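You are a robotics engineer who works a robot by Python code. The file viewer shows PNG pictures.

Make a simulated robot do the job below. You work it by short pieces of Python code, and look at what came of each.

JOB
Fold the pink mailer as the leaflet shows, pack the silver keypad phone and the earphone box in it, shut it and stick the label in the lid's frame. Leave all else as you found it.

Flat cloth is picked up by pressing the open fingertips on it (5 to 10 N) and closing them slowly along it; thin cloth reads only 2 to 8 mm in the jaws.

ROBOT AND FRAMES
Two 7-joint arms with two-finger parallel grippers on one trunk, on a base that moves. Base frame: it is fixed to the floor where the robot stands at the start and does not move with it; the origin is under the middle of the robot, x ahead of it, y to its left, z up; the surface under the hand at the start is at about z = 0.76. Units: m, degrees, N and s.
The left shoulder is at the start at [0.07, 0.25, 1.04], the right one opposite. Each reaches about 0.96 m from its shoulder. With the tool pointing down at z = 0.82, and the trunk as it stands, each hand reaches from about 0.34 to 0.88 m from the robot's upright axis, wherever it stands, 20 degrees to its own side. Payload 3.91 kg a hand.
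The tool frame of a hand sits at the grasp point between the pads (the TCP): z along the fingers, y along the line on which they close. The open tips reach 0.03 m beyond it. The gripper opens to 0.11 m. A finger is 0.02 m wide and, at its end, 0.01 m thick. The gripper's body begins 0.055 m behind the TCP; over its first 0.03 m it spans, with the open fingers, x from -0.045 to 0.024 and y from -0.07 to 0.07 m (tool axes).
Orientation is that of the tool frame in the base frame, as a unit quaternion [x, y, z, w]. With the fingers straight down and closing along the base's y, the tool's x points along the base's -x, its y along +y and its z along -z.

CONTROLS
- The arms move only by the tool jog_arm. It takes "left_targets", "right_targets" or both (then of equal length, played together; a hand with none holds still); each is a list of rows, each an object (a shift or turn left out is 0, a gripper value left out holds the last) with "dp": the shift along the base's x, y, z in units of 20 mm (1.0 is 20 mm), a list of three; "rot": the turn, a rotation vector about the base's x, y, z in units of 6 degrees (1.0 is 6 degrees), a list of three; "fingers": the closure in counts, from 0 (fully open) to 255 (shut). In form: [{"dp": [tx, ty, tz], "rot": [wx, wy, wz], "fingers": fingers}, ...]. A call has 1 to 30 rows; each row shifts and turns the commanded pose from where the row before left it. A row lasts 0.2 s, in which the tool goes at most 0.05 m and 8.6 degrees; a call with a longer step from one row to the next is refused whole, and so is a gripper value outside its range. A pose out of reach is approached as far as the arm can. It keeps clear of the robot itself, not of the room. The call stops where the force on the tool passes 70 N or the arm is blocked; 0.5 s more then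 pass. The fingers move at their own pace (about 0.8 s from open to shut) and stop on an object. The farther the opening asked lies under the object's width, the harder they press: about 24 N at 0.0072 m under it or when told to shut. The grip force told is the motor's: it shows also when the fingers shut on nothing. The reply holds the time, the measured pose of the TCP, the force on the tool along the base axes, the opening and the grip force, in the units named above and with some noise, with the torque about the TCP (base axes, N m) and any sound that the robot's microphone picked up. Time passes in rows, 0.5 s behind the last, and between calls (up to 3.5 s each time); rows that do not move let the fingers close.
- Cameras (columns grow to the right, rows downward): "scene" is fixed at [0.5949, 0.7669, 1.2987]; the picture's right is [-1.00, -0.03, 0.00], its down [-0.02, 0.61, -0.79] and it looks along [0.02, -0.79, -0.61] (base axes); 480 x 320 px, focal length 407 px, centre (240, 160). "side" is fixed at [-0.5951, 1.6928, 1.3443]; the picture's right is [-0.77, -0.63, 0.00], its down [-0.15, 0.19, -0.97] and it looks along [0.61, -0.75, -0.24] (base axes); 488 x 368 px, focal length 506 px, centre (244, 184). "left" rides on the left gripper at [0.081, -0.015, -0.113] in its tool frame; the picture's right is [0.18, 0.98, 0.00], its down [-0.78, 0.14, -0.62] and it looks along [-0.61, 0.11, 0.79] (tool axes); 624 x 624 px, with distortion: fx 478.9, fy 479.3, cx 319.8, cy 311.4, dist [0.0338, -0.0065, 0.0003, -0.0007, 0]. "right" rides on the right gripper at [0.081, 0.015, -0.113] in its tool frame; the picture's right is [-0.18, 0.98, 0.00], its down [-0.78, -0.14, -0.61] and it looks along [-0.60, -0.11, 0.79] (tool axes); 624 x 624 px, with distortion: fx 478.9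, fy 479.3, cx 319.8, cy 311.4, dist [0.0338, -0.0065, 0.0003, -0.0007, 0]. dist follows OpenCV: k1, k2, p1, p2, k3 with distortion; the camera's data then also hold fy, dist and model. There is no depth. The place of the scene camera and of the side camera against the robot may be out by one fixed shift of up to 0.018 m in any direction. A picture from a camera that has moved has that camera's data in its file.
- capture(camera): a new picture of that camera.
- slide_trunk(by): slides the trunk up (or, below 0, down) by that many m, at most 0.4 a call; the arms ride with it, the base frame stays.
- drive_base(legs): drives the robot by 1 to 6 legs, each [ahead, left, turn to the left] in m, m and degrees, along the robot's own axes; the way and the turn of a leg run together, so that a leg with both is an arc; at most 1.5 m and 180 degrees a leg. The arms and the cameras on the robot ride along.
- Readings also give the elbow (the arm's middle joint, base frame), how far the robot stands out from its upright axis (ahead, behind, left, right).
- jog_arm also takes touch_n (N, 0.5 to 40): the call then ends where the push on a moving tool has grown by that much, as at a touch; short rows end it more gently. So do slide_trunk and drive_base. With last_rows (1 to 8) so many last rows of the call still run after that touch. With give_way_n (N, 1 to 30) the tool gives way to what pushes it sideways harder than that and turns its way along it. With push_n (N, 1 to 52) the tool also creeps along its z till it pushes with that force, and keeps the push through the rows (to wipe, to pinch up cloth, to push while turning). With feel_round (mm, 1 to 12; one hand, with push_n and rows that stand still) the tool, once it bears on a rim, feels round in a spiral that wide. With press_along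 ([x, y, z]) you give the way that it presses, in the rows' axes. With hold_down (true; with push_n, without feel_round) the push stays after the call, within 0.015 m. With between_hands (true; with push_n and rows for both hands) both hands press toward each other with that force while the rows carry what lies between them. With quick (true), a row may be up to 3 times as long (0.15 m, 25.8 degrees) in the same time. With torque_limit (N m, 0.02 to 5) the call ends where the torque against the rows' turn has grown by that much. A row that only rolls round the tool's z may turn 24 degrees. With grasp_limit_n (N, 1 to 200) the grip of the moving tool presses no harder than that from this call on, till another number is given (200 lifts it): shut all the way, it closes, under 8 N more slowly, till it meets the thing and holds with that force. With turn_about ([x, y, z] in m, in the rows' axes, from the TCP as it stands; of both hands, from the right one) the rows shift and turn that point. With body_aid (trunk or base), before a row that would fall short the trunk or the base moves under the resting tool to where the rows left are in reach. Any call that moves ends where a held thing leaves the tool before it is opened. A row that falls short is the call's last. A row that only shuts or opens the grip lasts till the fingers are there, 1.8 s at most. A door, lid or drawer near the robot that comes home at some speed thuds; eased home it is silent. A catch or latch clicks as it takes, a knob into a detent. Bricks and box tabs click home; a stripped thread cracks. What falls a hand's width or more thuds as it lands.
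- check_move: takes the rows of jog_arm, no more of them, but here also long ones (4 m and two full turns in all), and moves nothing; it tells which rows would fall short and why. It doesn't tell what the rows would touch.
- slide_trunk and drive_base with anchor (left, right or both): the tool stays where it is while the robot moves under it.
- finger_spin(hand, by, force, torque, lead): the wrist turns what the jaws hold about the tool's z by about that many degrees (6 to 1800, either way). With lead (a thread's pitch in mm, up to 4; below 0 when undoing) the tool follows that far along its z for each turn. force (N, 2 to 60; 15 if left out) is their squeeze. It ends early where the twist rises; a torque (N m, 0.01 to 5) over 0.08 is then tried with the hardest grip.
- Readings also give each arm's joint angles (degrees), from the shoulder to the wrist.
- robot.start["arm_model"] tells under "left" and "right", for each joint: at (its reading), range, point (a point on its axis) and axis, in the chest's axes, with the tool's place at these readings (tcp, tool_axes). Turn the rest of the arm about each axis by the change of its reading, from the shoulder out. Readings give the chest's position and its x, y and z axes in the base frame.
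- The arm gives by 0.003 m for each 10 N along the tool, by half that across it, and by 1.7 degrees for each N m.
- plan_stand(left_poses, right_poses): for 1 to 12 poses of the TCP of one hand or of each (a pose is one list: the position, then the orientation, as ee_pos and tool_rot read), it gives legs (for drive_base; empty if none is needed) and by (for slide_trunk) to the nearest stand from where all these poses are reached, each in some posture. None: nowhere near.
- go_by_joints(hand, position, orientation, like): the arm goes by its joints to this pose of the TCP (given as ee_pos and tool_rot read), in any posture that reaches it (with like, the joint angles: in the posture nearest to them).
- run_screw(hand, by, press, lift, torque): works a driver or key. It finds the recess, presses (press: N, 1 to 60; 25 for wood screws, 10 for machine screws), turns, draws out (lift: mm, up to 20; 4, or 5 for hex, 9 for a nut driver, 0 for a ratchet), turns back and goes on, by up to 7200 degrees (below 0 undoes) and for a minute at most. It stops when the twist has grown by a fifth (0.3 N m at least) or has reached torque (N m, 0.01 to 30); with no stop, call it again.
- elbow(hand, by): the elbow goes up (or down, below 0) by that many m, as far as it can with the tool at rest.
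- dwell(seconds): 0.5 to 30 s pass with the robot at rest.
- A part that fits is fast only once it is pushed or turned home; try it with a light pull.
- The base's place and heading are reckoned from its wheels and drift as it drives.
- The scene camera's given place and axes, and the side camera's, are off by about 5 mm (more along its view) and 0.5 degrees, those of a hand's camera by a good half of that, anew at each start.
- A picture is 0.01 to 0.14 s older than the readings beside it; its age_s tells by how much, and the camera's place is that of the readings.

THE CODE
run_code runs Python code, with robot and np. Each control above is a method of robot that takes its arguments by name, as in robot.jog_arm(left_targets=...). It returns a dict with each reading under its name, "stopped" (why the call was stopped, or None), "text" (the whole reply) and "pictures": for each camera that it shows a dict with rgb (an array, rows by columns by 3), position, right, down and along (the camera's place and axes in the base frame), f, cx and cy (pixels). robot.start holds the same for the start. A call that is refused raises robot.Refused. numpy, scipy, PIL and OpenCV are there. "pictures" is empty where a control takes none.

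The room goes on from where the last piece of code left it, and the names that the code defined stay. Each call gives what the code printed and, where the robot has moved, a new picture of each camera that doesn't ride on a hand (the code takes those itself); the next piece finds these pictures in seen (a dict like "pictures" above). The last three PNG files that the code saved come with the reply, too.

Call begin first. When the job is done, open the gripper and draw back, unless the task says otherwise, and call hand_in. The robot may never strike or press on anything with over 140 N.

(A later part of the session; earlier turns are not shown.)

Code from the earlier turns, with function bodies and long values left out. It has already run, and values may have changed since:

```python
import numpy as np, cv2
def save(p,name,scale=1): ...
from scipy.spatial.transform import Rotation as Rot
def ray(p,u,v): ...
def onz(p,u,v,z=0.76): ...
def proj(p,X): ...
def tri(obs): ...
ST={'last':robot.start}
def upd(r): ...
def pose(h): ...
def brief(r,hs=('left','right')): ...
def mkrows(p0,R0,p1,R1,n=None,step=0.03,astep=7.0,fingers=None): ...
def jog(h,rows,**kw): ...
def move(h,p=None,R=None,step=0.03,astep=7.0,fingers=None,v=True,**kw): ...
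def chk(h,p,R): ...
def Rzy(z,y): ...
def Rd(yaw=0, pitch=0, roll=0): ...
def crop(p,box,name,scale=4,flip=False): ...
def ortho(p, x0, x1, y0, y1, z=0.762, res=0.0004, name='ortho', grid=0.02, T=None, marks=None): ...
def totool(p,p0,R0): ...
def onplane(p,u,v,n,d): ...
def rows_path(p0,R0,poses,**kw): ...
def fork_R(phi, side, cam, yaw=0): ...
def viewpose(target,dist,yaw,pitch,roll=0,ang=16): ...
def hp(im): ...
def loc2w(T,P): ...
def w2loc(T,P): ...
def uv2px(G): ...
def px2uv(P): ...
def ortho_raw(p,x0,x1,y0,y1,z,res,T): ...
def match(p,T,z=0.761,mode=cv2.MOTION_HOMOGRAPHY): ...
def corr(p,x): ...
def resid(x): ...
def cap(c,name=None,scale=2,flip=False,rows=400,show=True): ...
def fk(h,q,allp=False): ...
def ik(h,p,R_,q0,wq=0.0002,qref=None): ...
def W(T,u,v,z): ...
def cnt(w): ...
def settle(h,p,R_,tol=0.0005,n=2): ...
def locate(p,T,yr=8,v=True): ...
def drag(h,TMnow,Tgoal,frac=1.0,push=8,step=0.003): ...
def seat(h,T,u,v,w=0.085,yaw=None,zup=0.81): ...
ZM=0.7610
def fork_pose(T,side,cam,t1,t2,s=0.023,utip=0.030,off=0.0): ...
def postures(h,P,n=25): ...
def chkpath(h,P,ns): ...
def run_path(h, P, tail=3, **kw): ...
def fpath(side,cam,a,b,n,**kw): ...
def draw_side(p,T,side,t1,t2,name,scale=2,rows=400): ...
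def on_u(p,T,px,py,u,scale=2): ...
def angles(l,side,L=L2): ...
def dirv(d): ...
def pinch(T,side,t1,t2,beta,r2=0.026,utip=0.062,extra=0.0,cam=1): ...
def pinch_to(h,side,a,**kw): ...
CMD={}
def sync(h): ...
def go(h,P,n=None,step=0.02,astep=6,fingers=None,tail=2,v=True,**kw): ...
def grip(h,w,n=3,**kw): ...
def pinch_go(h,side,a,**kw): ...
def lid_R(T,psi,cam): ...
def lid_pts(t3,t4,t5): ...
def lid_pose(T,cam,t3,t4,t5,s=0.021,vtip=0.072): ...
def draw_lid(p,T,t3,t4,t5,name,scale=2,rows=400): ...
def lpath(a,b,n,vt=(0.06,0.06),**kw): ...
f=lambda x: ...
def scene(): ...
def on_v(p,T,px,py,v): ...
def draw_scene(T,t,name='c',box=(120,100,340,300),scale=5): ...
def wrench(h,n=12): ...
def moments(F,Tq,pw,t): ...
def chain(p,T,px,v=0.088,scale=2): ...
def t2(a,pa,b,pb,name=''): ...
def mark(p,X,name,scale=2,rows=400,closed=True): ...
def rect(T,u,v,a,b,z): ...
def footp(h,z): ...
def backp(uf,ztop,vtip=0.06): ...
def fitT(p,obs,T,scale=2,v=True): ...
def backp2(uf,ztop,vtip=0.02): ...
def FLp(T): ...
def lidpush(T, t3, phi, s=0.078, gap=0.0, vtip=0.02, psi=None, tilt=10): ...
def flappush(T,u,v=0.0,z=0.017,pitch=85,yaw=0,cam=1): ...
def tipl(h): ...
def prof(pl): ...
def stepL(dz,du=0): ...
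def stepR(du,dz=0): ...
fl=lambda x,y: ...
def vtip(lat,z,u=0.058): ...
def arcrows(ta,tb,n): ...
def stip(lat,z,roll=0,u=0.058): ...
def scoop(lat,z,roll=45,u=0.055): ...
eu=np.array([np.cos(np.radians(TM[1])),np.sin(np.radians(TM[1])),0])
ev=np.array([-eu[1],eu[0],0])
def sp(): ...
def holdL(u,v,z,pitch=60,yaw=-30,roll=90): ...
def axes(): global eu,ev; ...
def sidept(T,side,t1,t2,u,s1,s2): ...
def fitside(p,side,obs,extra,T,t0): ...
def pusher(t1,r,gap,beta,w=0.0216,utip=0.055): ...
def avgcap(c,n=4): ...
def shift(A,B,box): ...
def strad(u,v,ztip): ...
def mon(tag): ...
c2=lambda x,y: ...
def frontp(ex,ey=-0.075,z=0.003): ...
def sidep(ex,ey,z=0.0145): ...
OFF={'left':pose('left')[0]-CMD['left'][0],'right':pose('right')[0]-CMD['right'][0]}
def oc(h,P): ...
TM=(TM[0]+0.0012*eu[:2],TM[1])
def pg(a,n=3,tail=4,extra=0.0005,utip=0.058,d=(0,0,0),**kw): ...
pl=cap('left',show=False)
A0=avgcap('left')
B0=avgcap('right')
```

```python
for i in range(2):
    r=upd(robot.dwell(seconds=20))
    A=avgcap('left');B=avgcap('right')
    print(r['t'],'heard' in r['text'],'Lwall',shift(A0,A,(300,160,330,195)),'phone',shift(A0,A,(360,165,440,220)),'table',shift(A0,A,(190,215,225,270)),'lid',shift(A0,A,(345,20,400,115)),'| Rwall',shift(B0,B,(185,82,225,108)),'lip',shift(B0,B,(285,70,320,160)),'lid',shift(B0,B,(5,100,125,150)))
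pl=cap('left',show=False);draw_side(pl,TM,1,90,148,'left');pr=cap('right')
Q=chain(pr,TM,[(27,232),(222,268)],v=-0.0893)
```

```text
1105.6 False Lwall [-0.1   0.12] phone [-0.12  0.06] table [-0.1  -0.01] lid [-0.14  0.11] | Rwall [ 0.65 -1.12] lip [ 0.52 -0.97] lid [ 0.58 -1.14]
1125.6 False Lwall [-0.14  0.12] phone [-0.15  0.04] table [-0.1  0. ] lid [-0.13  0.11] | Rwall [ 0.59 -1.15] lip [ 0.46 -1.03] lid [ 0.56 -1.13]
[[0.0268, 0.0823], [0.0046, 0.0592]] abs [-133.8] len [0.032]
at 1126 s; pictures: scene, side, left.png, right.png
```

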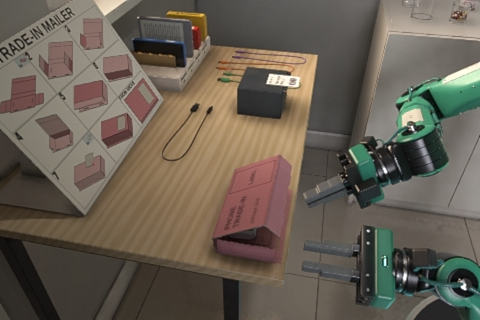

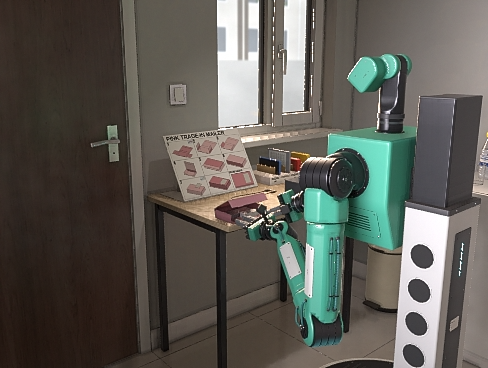

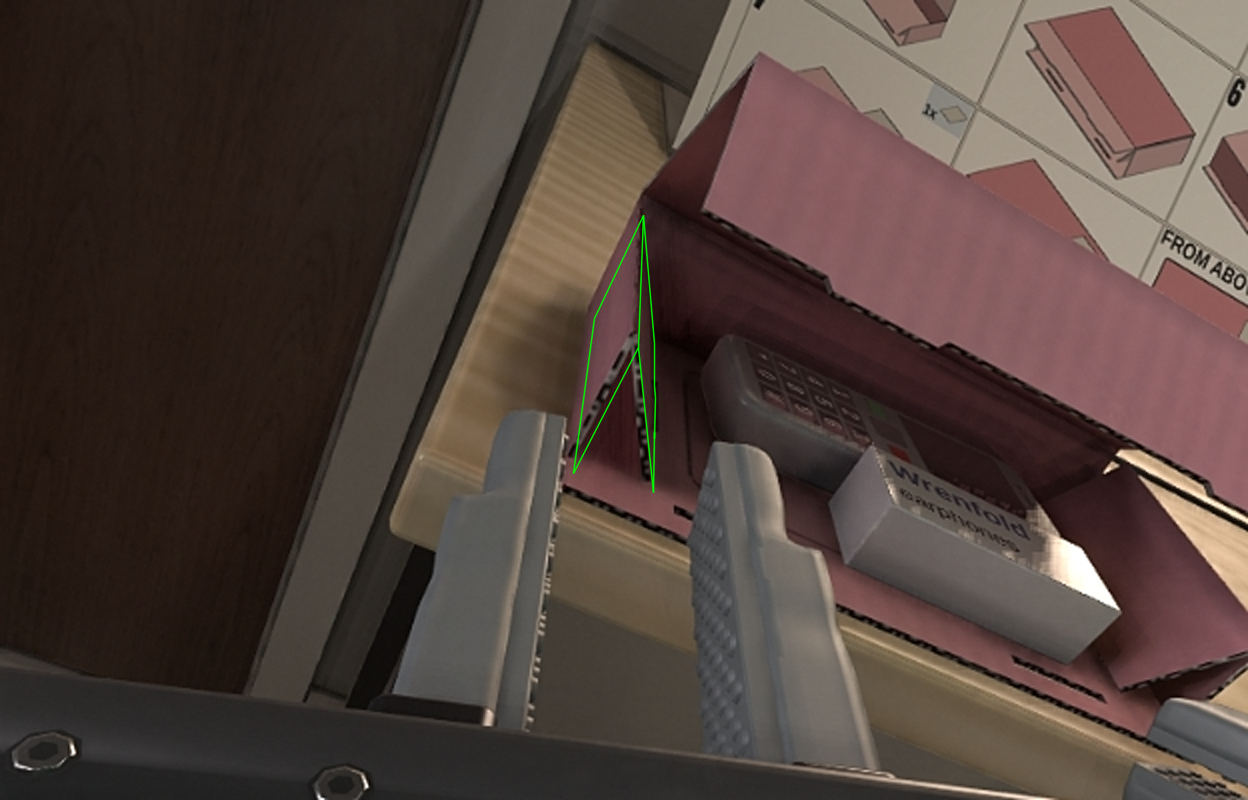

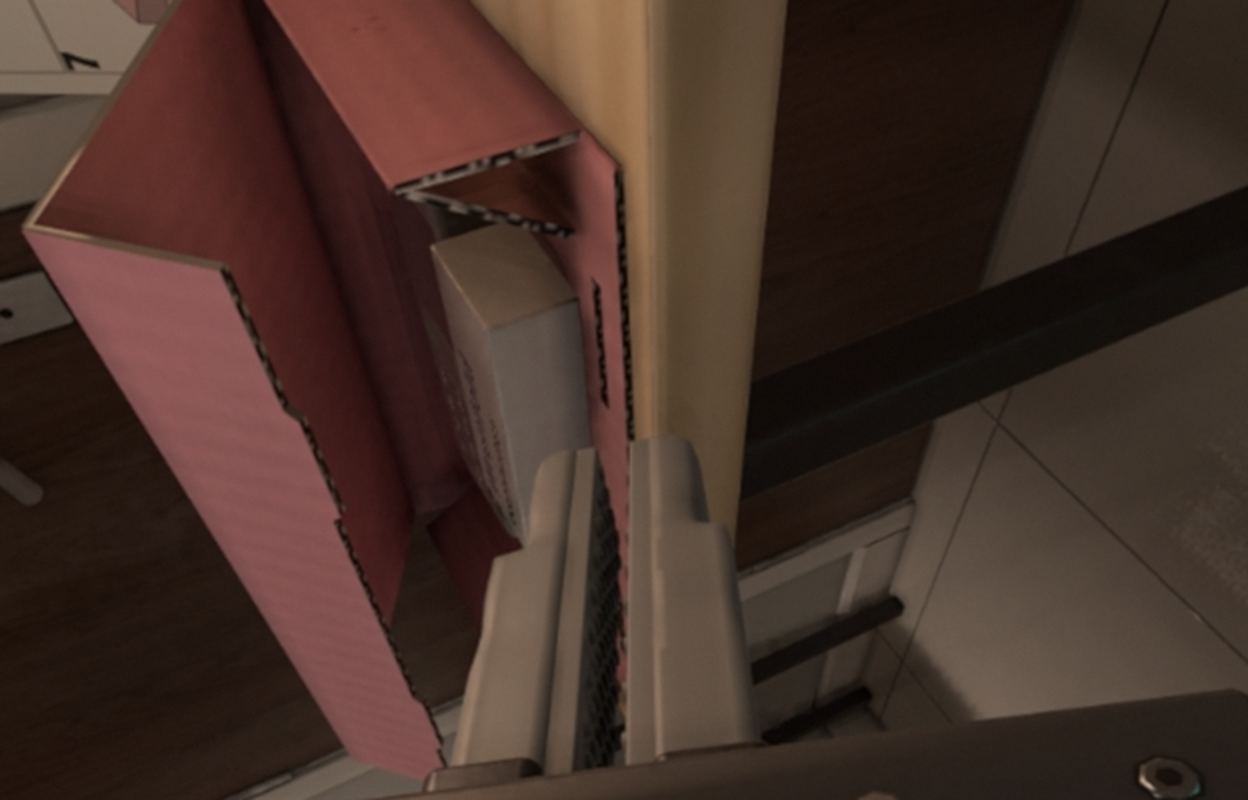

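```python
PL=flappush(TM,-0.02,v=0.091,z=0.018,pitch=88,cam=1);PR=flappush(TM,-0.02,v=-0.092,z=0.018,pitch=88,cam=1)
chkpath('right',[holdL(-0.045,-0.08,0.025,65,20,90),PR],[2,16]);chkpath('left',[PL],[5])
r=go('right',holdL(-0.045,-0.08,0.025,65,20,90),n=2,fingers=255,tail=0,v=False)
r=go('right',PR,n=16,tail=2)
r=go('left',PL,n=5,fingers=255,tail=3)
print(tipl('left'),tipl('right'),r['right_joint angles'],r['left_joint angles'])
pl=cap('left',show=False);pr=cap('right',show=False);mark(pl,FLp(TM),'left');mark(pr,FLp(TM),'right')
```

```text
18 every row is in reach
5 every row is in reach
t=1130.1 stopped=None
 right: p=[0.455, 0.1844, 0.7767] z=[ 0.983 -0.18  -0.037] y=[-0.18  -0.984 -0.002] F=[1.0, 0.7, -0.5] T=[0.01, 0.01, 0.02] w=0.0 g=18.6
 right joints allow a turn about the tool's z of: [310.0, -140.0]
  off by [-0.2 -1.  -3.3] [ 0.2  0.1 -0.4] meanF [0.15, 0.05, 0.01]
t=1131.8 stopped=None
 left: p=[0.4906, 0.3619, 0.7781] z=[ 0.985 -0.165 -0.044] y=[-0.165 -0.986  0.002] F=[-0.3, -0.6, 0.2] T=[0.01, -0.01, 0.01] w=0.0 g=18.9
 left joints allow a turn about the tool's z of: [130.0, -70.0]
  off by [ 3.6 -3.7 -1.9] [-0.   0.5  0.5] meanF [-0.2, -0.25, 0.06]
[-0.0158  0.0882  0.0158] [-0.02   -0.0933  0.0147] [54.8, 28.4, -98.0, 119.0, -36.8, -95.8, -84.4] [-2.0, 11.5, -30.6, 122.9, -46.8, -43.7, -130.7]
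at 1132 s; pictures: scene, side, left.png, right.png
```

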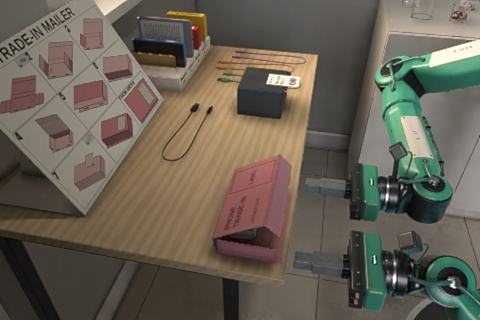

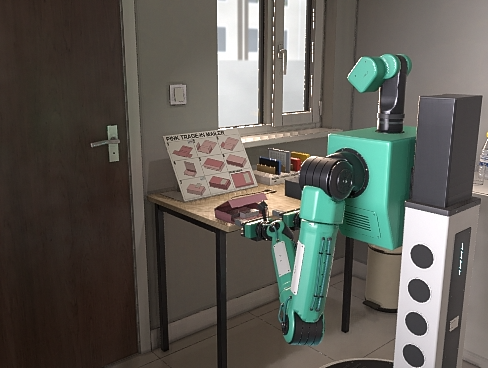

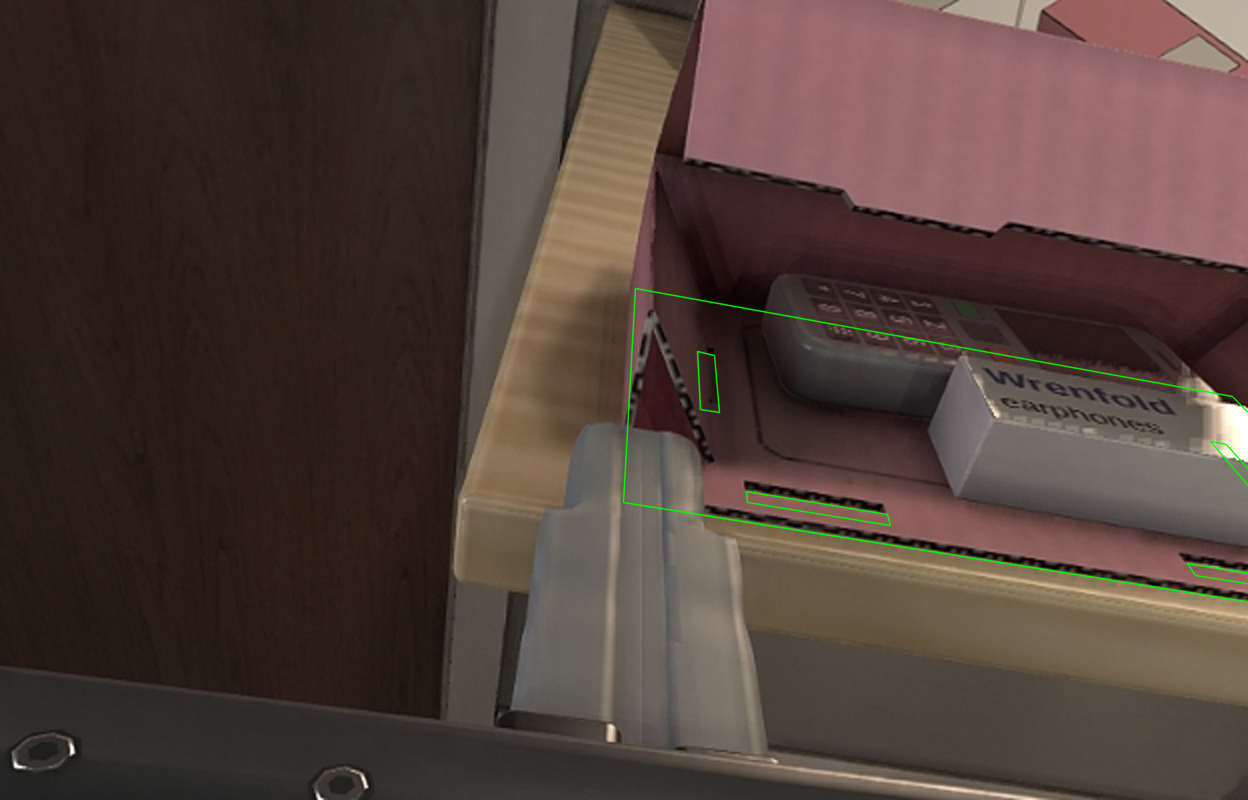

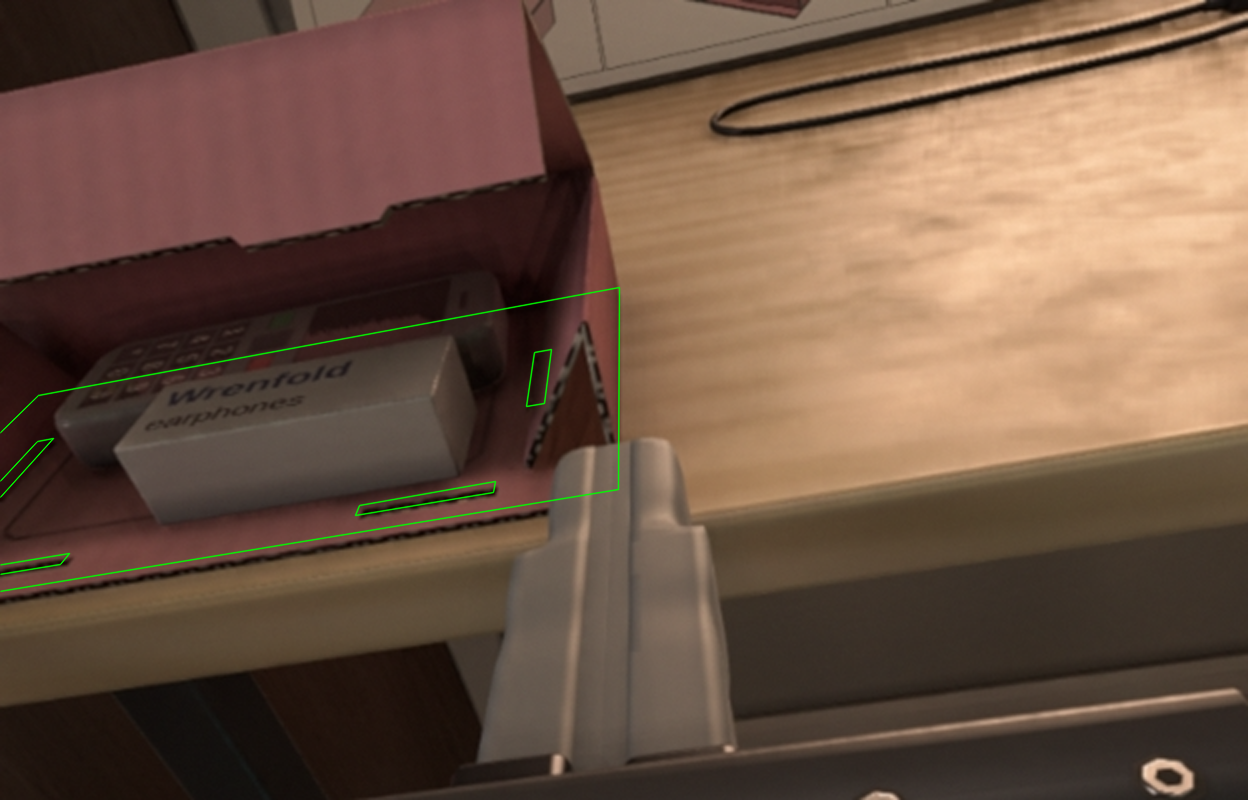

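```python
def go2(PL,PR,n,tail=2,**kw):
    PL=(PL[0],CMD['left'][1] if PL[1] is None else PL[1]);PR=(PR[0],CMD['right'][1] if PR[1] is None else PR[1])
    r=upd(robot.jog_arm(left_targets=mkrows(*CMD['left'],*PL,n=n)+[{}]*tail,right_targets=mkrows(*CMD['right'],*PR,n=n)+[{}]*tail,**kw))
    if r['stopped'] or 'short' in r['text']: CMD['left']=pose('left');CMD['right']=pose('right');brief(r)
    else: CMD['left']=PL;CMD['right']=PR
    print(r['t'],'L',tipl('left'),r.get('left_mean force'),'R',tipl('right'),r.get('right_mean force'),[l for l in r['text'].split('\n') if 'heard' in l]);return r
r=go2((CMD['left'][0]+0.02*eu+0.004*ev+[0,0,0.001],None),(CMD['right'][0]+0.02*eu+[0,0,0.002],None),3)
r=go2((CMD['left'][0]+0.028*eu,None),(CMD['right'][0]+0.028*eu,None),14,touch_n=4)
r=go2((CMD['left'][0]-0.03*eu,None),(CMD['right'][0]-0.03*eu,None),4)
TMg=(TM[0]+0.018*eu[:2],TM[1])
pl=cap('left',show=False);pr=cap('right',show=False);mark(pl,FLp(TMg),'left');mark(pr,FLp(TMg),'right')
```

```text
1132.9 L [0.0023 0.0925 0.017 ] [0.0, -0.1, -0.41] R [-0.0013 -0.0941  0.0166] [-0.03, 0.5, -0.08] []
1136.3 L [0.0307 0.0942 0.0183] [0.27, 0.2, 0.15] R [ 0.0281 -0.0918  0.0165] [-0.36, -0.41, -0.37] []
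1137.8 L [0.0012 0.0939 0.0168] [-0.19, -0.21, -0.29] R [-0.0028 -0.0939  0.0173] [-0.15, 0.19, 0.37] []
at 1138 s; pictures: scene, side, left.png, right.png
```

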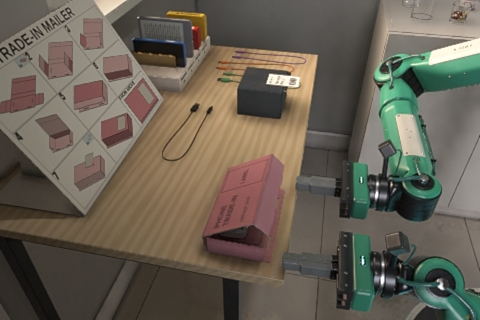

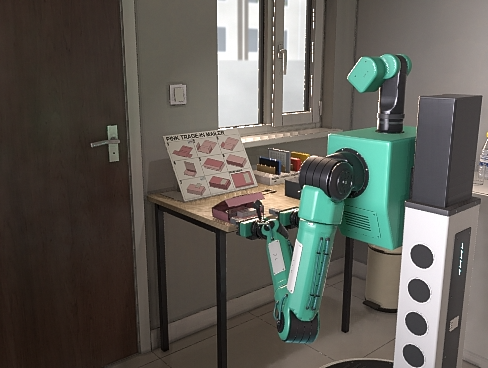

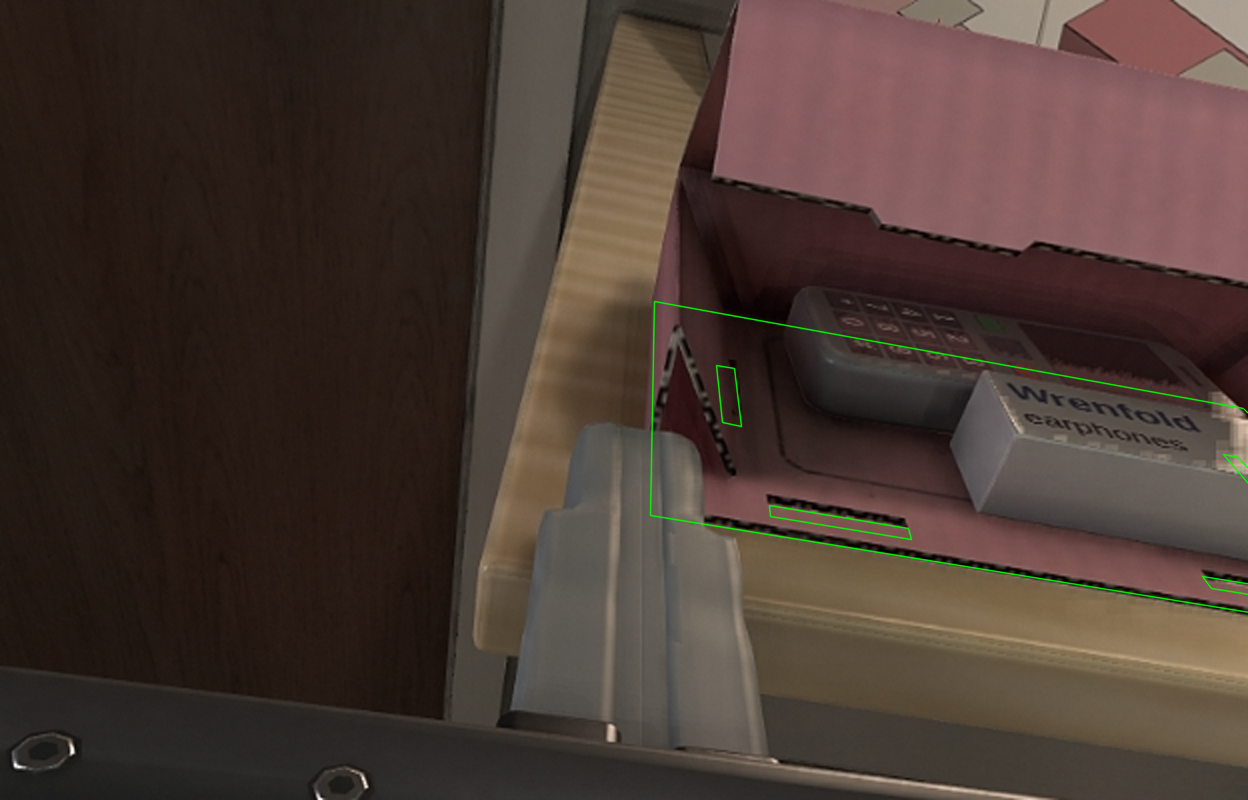

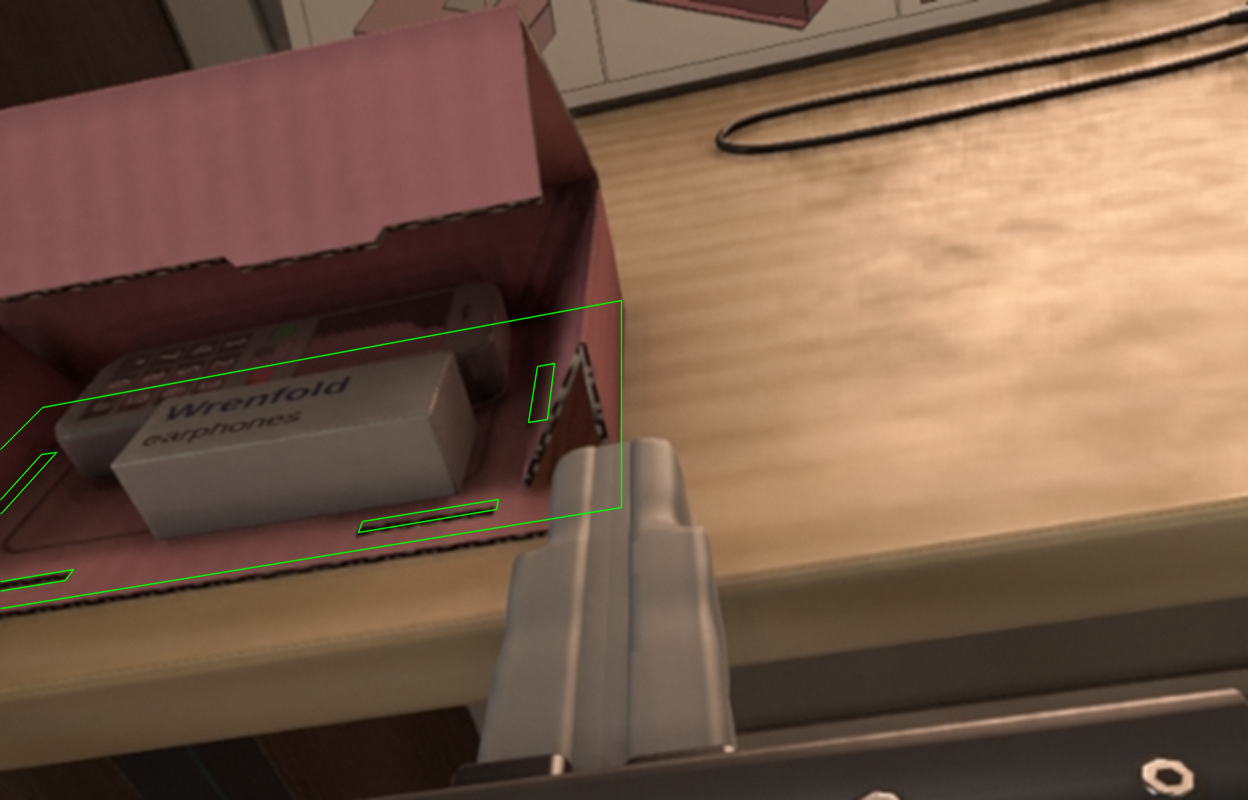

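```python
TM=TMg;axes()
r=go2((CMD['left'][0]-0.035*eu+0.03*ev+[0,0,0.01],None),(CMD['right'][0]-0.03*eu,None),3,tail=0)
Pm=(W(TM,-0.055,0.18,ZM+0.085),Rot.from_euler('z',TM[1]-45,degrees=True)*fork_R(90,1,1,0)*Rot.from_euler('z',25,degrees=True))
P1=lidpush(TM,82,150,gap=0.02,vtip=0.09,tilt=20);P2=lidpush(TM,82,150,gap=0.012,vtip=0.02,tilt=20);P3=lidpush(TM,90,180,gap=0.0,vtip=0.02,tilt=20)
chkpath('left',[Pm,P1,P2,P3],[9,9,3,6])
print(Pm[0],P1[0],P2[0],P3[0])
draw_scene(TM,(80,70,76),box=(170,130,340,300))
```

```text
1138.9 L [-0.0514  0.1237  0.0257] None R [-0.05   -0.0939  0.0152] None []
27 every row is in reach
[0.5153 0.451  0.846 ] [0.6214 0.3695 0.8683] [0.6053 0.3012 0.8614] [0.5746 0.3067 0.815 ]
at 1139 s; pictures: scene, side, c.png
```

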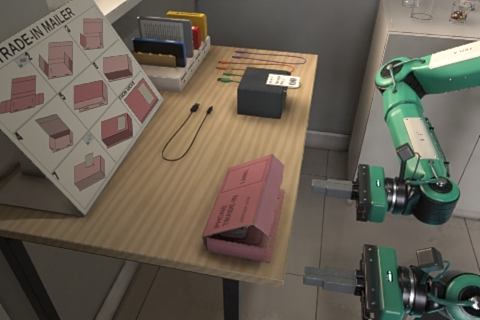

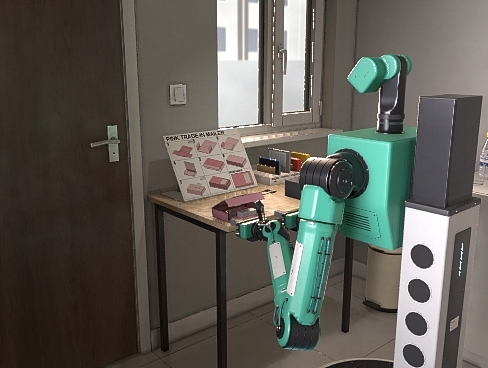

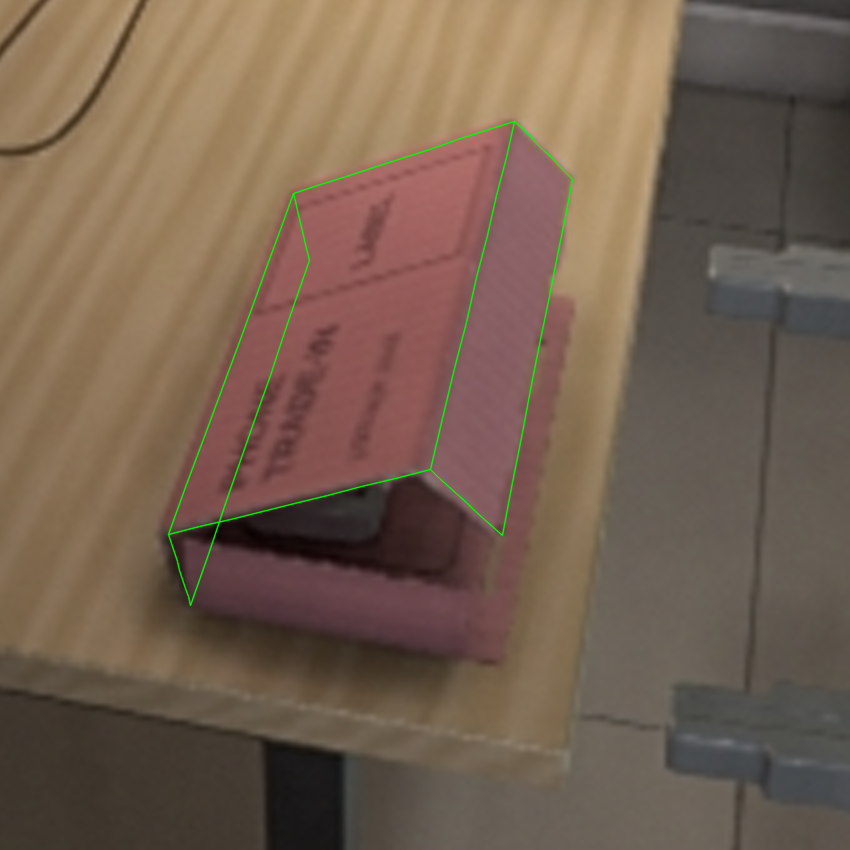

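```python
P1=lidpush(TM,80,150,gap=0.02,vtip=0.09,tilt=20);P2=lidpush(TM,80,150,gap=0.010,vtip=0.01,tilt=20)
r=go('left',[Pm,P1],n=9,tail=0,v=False)
r=go('left',P2,n=4,tail=2)
print(r['left_joint angles'],r['left_elbow'])
r=go('right',flappush(TM,-0.028,v=0.0,z=0.019,pitch=88,cam=1),n=5,tail=2)
print(tipl('left'),tipl('right'))
pl=cap('left',show=False);pr=cap('right',show=False);draw_lid(pl,TM,80,70,76,'left');mark(pr,FLp(TM),'right')
```

```text
t=1144.7 stopped=None
 left: p=[0.6037, 0.2896, 0.8581] z=[-0.327 -0.898 -0.293] y=[-0.408  0.414 -0.813] F=[-0.2, 0.0, -0.6] T=[0.0, 0.01, 0.0] w=0.0 g=18.5
 left joints allow a turn about the tool's z of: [40.0, -350.0]
  off by [-0.  -1.8 -1.4] [-0.1  0.2  0.4] meanF [-0.16, -0.26, -0.48]
[66.2, 32.3, -67.6, 72.7, -41.5, 66.6, -138.3] [0.3911, 0.709, 0.9094]
t=1146.9 stopped=None
 right: p=[0.4823, 0.2731, 0.7776] z=[ 0.983 -0.182 -0.037] y=[-0.182 -0.983 -0.001] F=[0.1, 0.5, 0.7] T=[0.02, -0.01, 0.04] w=0.0 g=18.4
 right joints allow a turn about the tool's z of: [300.0, -140.0]
  off by [ 1.3 -1.2 -3.4] [ 0.1  0.1 -0.4] meanF [-0.05, 0.01, 0.18]
[0.0548 0.0091 0.0878] [-0.0265 -0.0012  0.0155]
at 1147 s; pictures: scene, side, left.png, right.png
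```

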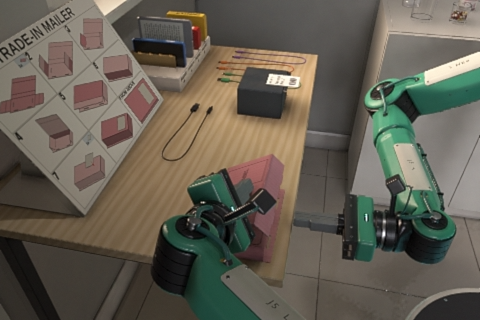

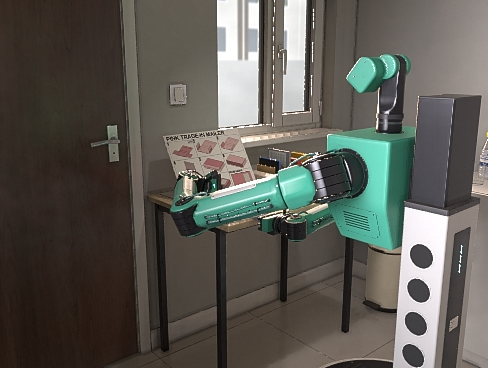

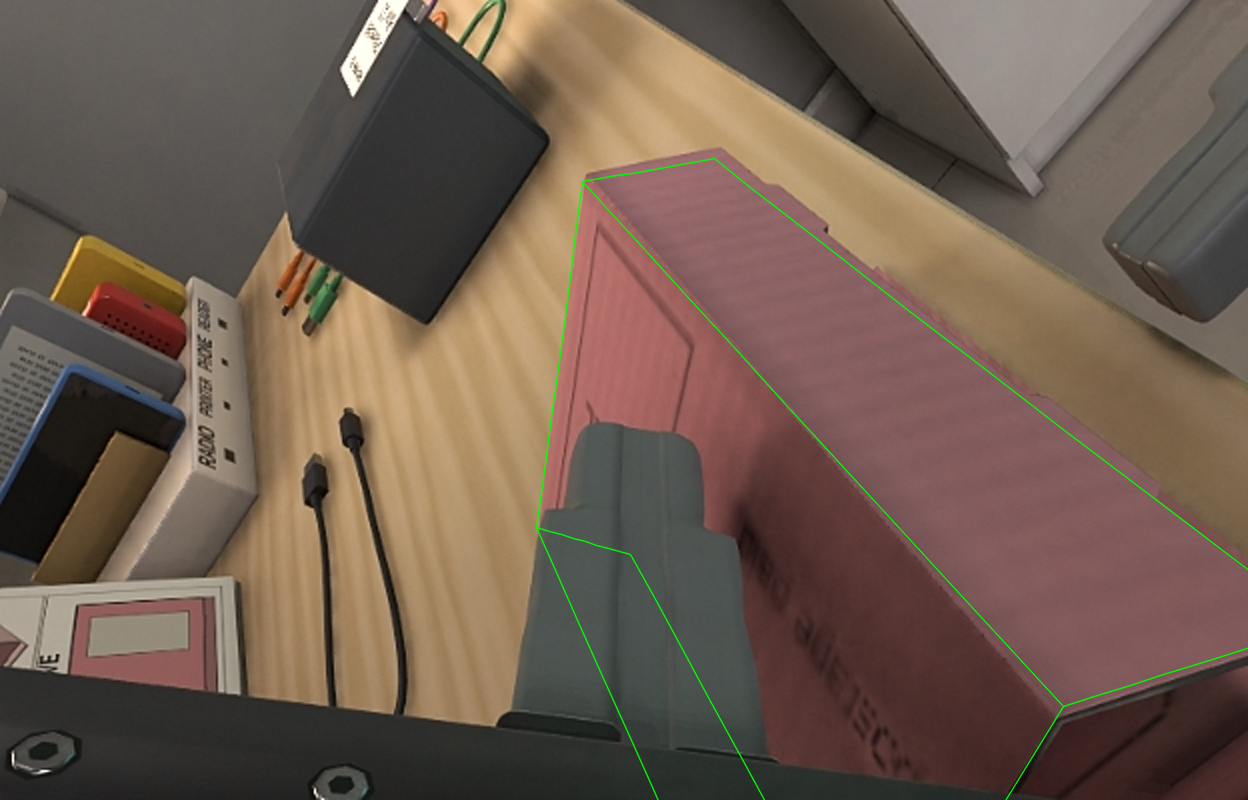

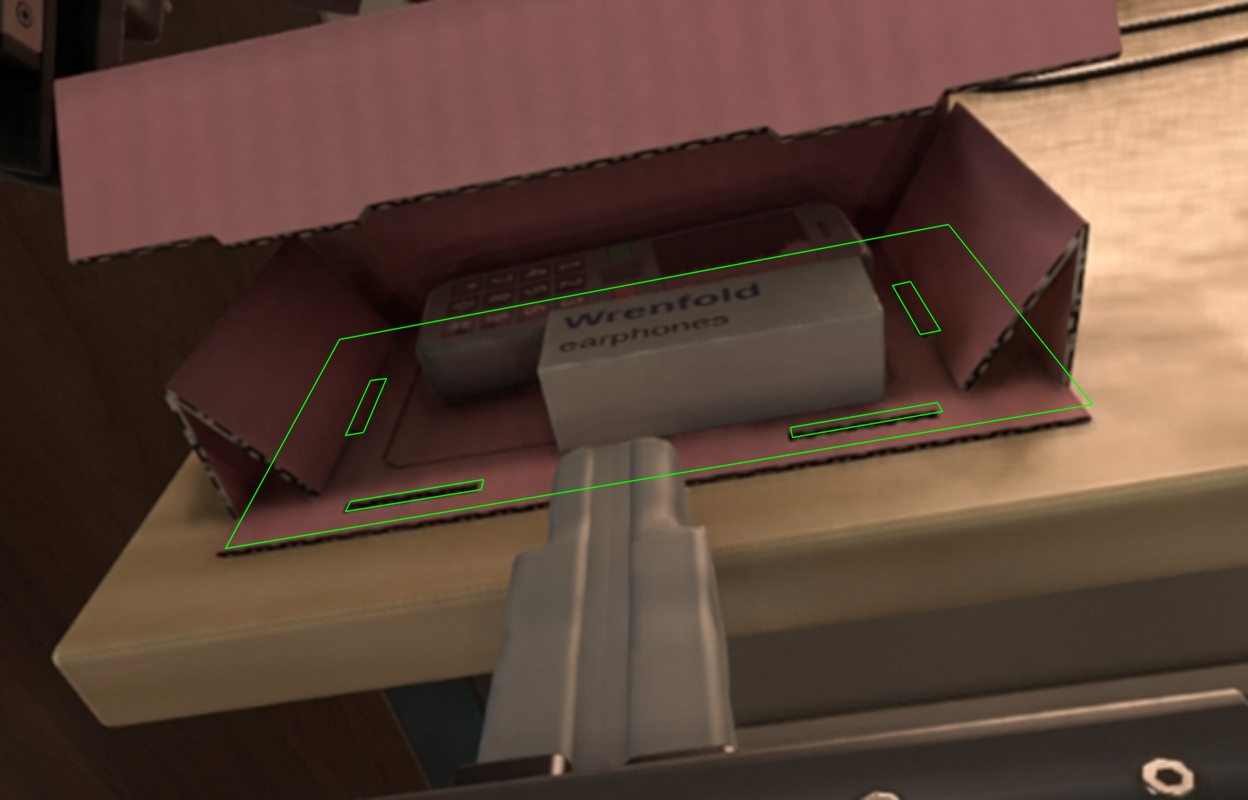

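```python
for t3,ph in [(82,154),(85,161),(88,168),(90,174)]:
    r=go('left',lidpush(TM,t3,ph,gap=0.0015,vtip=0.01,tilt=20),n=4,tail=0,v=False)
r=jog('left',[{}]*4);brief(r,['left']);print(tipl('left'),r['left_mean force'])
pl=cap('left',show=False);pr=cap('right',show=False);draw_lid(pl,TM,90,84,76,'left');mark(pr,FLp(TM),'right')
```

```text
t=1152.2 stopped=None
 left: p=[0.5751, 0.2937, 0.8223] z=[-0.2   -0.921 -0.335] y=[-0.04   0.349 -0.936] F=[-0.2, -0.4, 1.1] T=[-0.06, 0.02, -0.02] w=0.0 g=18.6
 left joints allow a turn about the tool's z of: [20.0, -360.0]
[0.0302 0.0073 0.0513] [-0.76, -1.01, 1.41]
at 1152 s; pictures: scene, side, left.png, right.png
```

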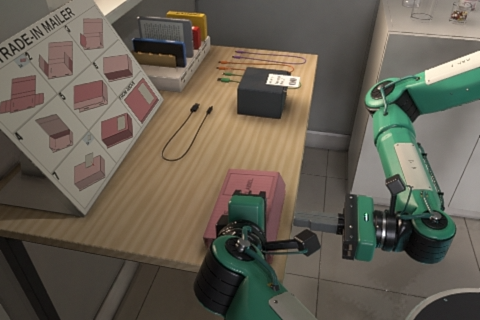

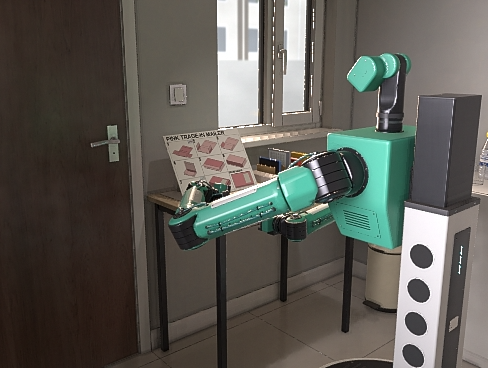

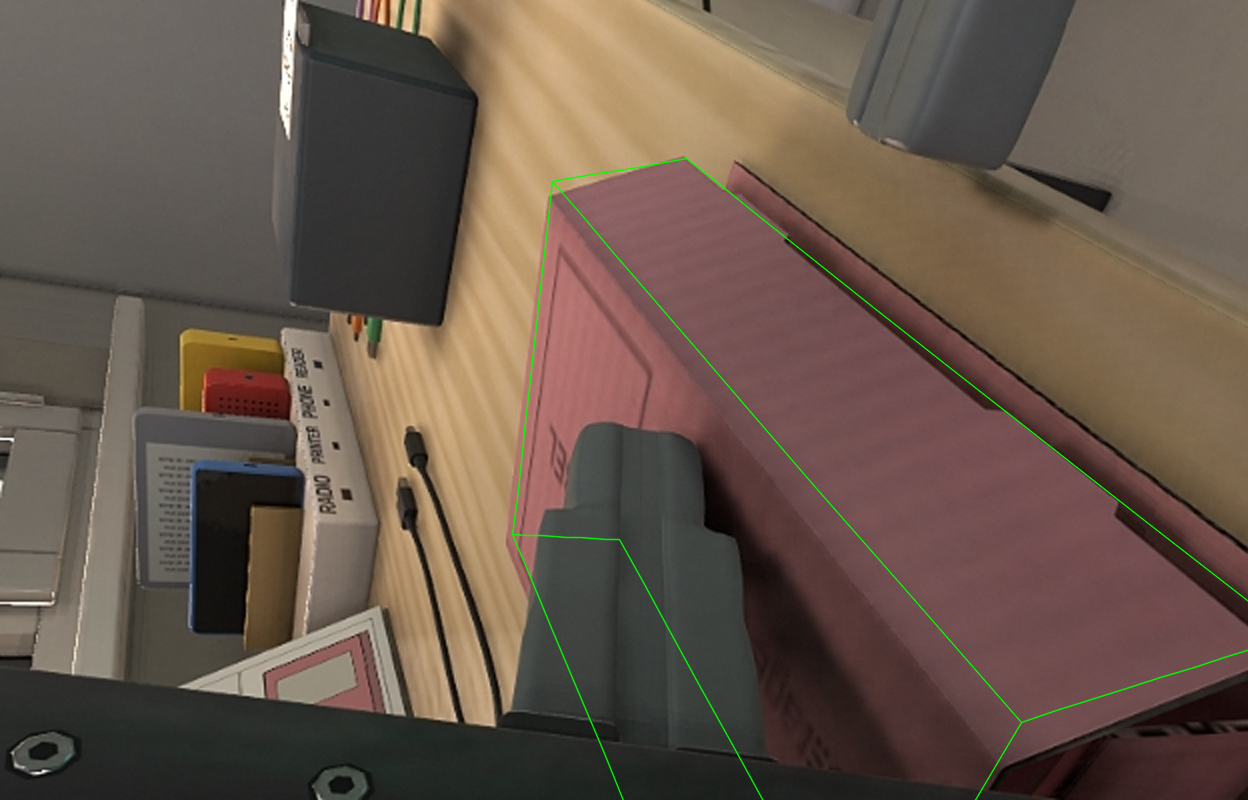

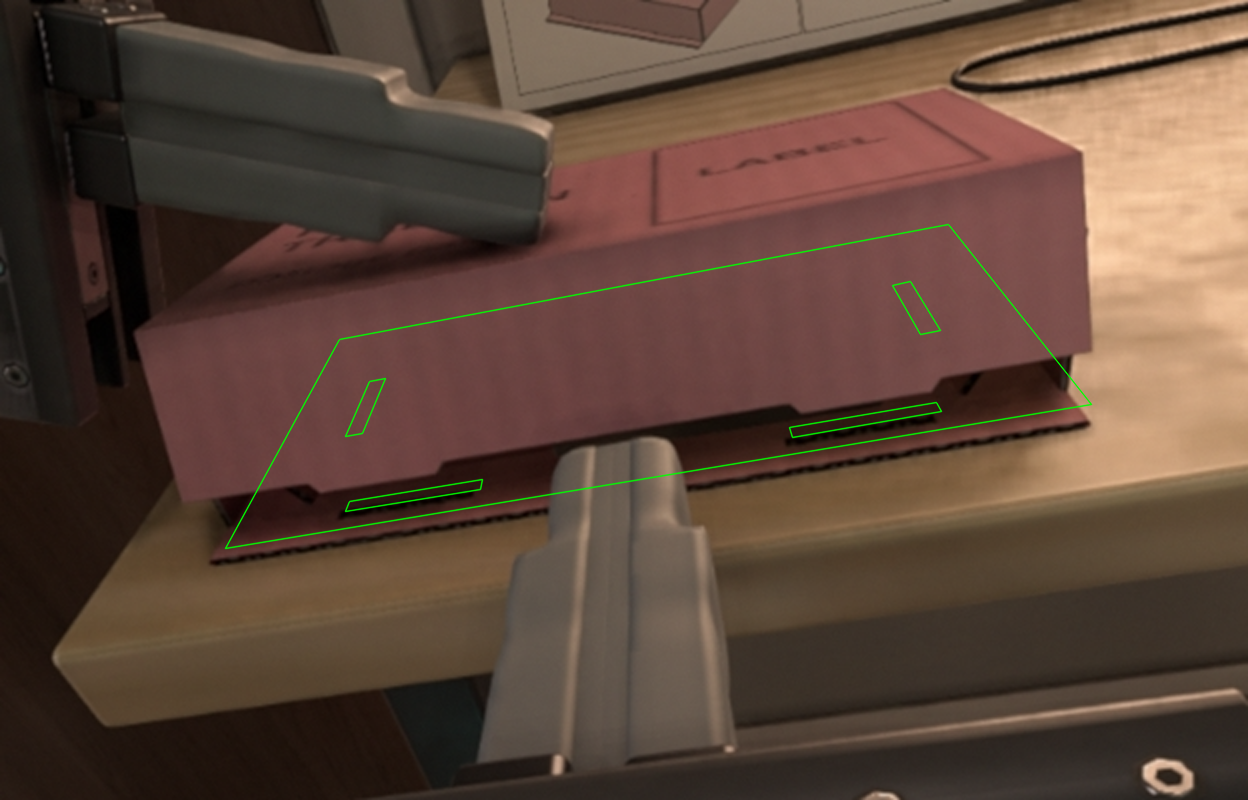

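```python
Q=chain(pl,TM,[(508,541),(552,196),(686,158)],v=-0.0893);print(on_v(pl,TM,737/2-.25,161/2-.25,-0.0893))
Q=chain(pr,TM,[(945,88),(1083,151),(1091,351)],v=-0.0893);print(on_v(pr,TM,1089/2-.25,421/2-.25,-0.0893))
r=go('right',(CMD['right'][0]+0.022*eu+[0,0,0.002],None),n=4,tail=2,v=False);print(tipl('right'),r['right_mean force'])
r=stepR(0.004);r=stepR(0.003)
pl=cap('left');pr=cap('right')
```

```text
[[0.1091, 0.0348], [0.0132, 0.0434], [-0.0013, 0.0132]] abs [174.9 244.5] len [0.0963 0.0335]
[-0.0032  0.    ]
[[0.1131, 0.033], [0.0175, 0.0416], [0.0032, 0.0101]] abs [174.9 245.5] len [0.096  0.0345]
[-0.     -0.0029]
[-0.0051 -0.0007  0.0185] [-0.07, 0.12, 0.18]
R tip [-0.0013 -0.0009  0.0204] [0.11, 0.1, 0.02] L [-0.56, -0.56, 1.18] False
R tip [ 0.0013 -0.0003  0.0177] [-1.72, 0.61, -0.84] L [1.14, -0.88, 1.22] False
at 1156 s; pictures: scene, side, left.png, right.png
```

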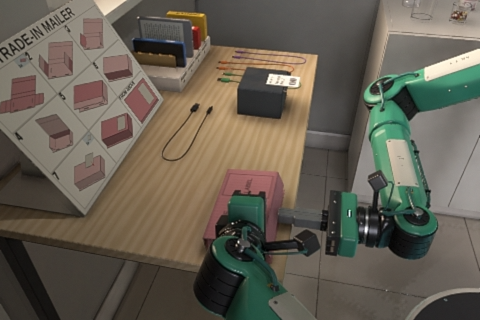

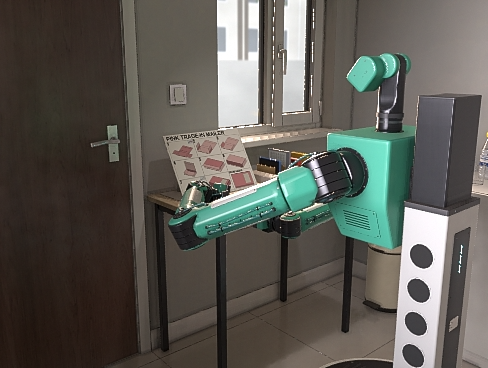

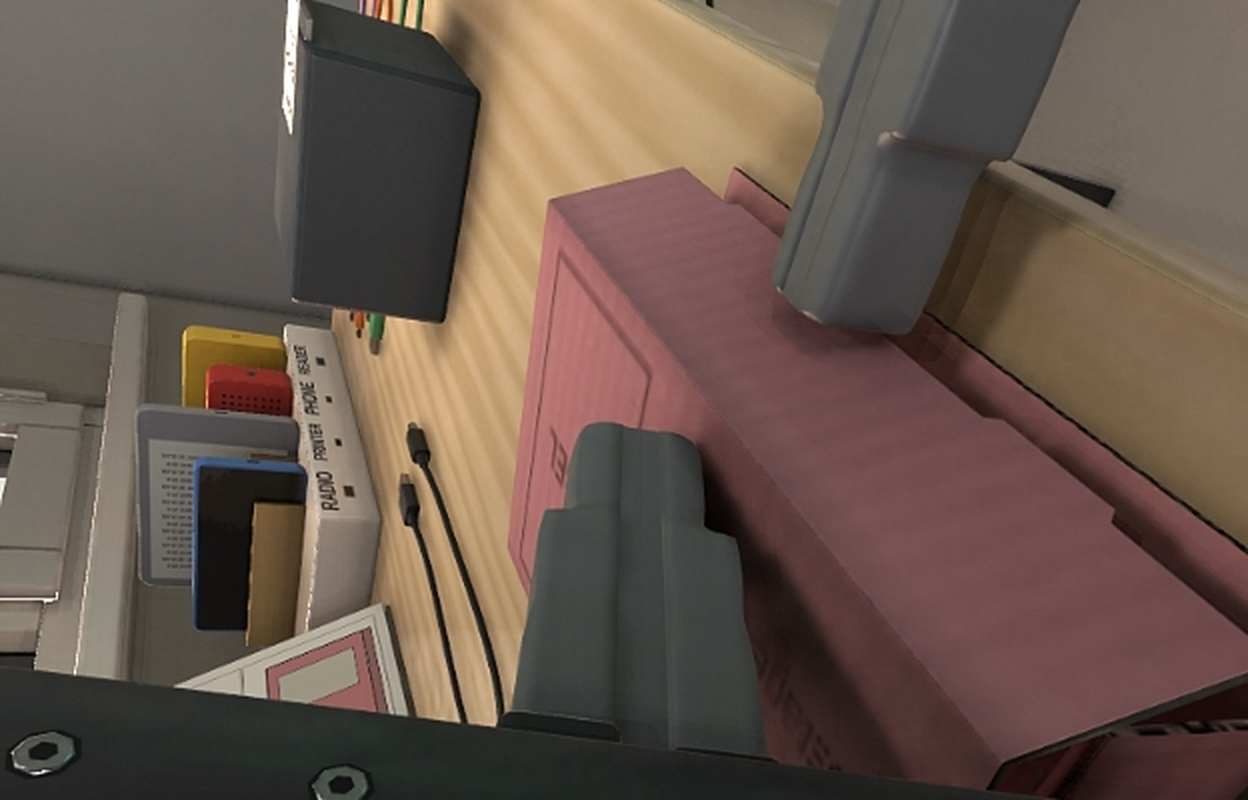

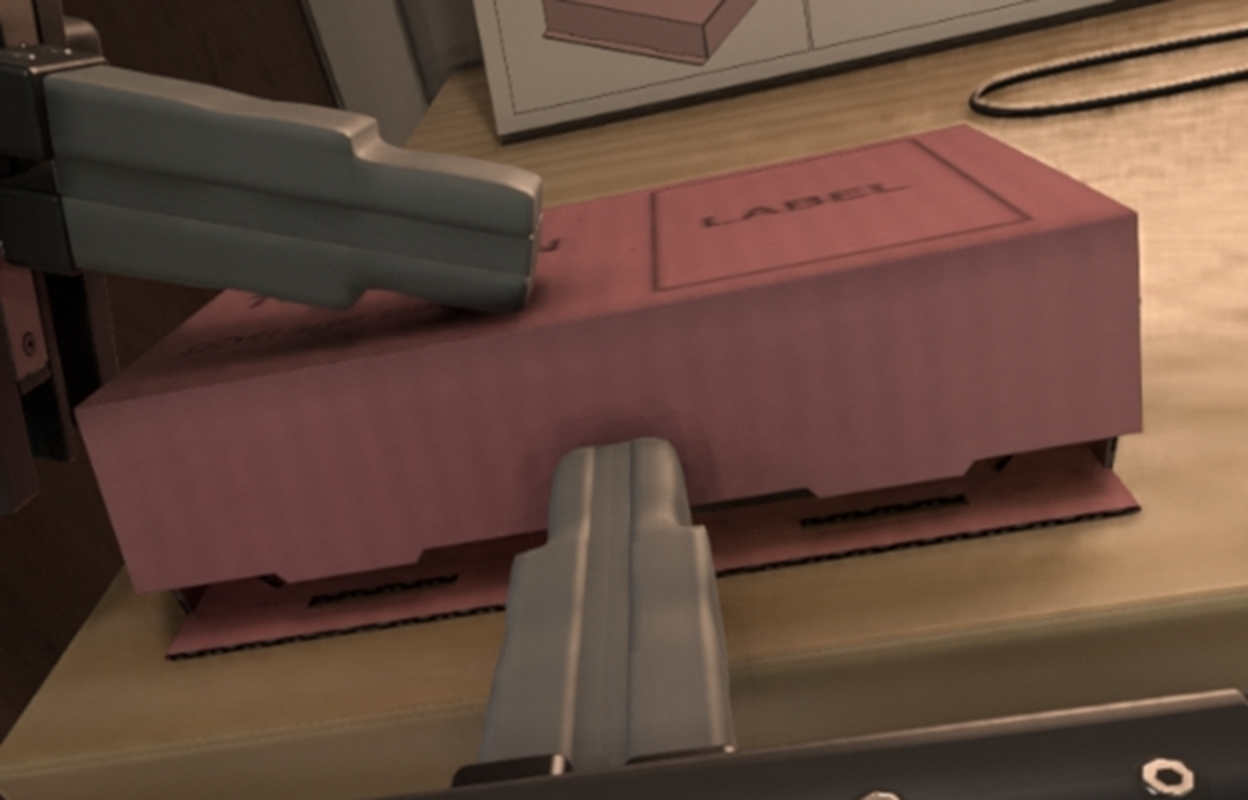

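```python
r=stepL(-0.002,-0.001);r=stepL(-0.002,-0.001)
pl=cap('left');pr=cap('right')
```

```text
L tip [0.0326 0.0083 0.0518] [1.57, 1.08, 3.87] R [-1.45, -0.23, -0.85] False
L tip [0.0314 0.0081 0.049 ] [1.54, 0.62, 5.56] R [-1.68, 0.09, -1.45] False
at 1159 s; pictures: scene, side, left.png, right.png
```

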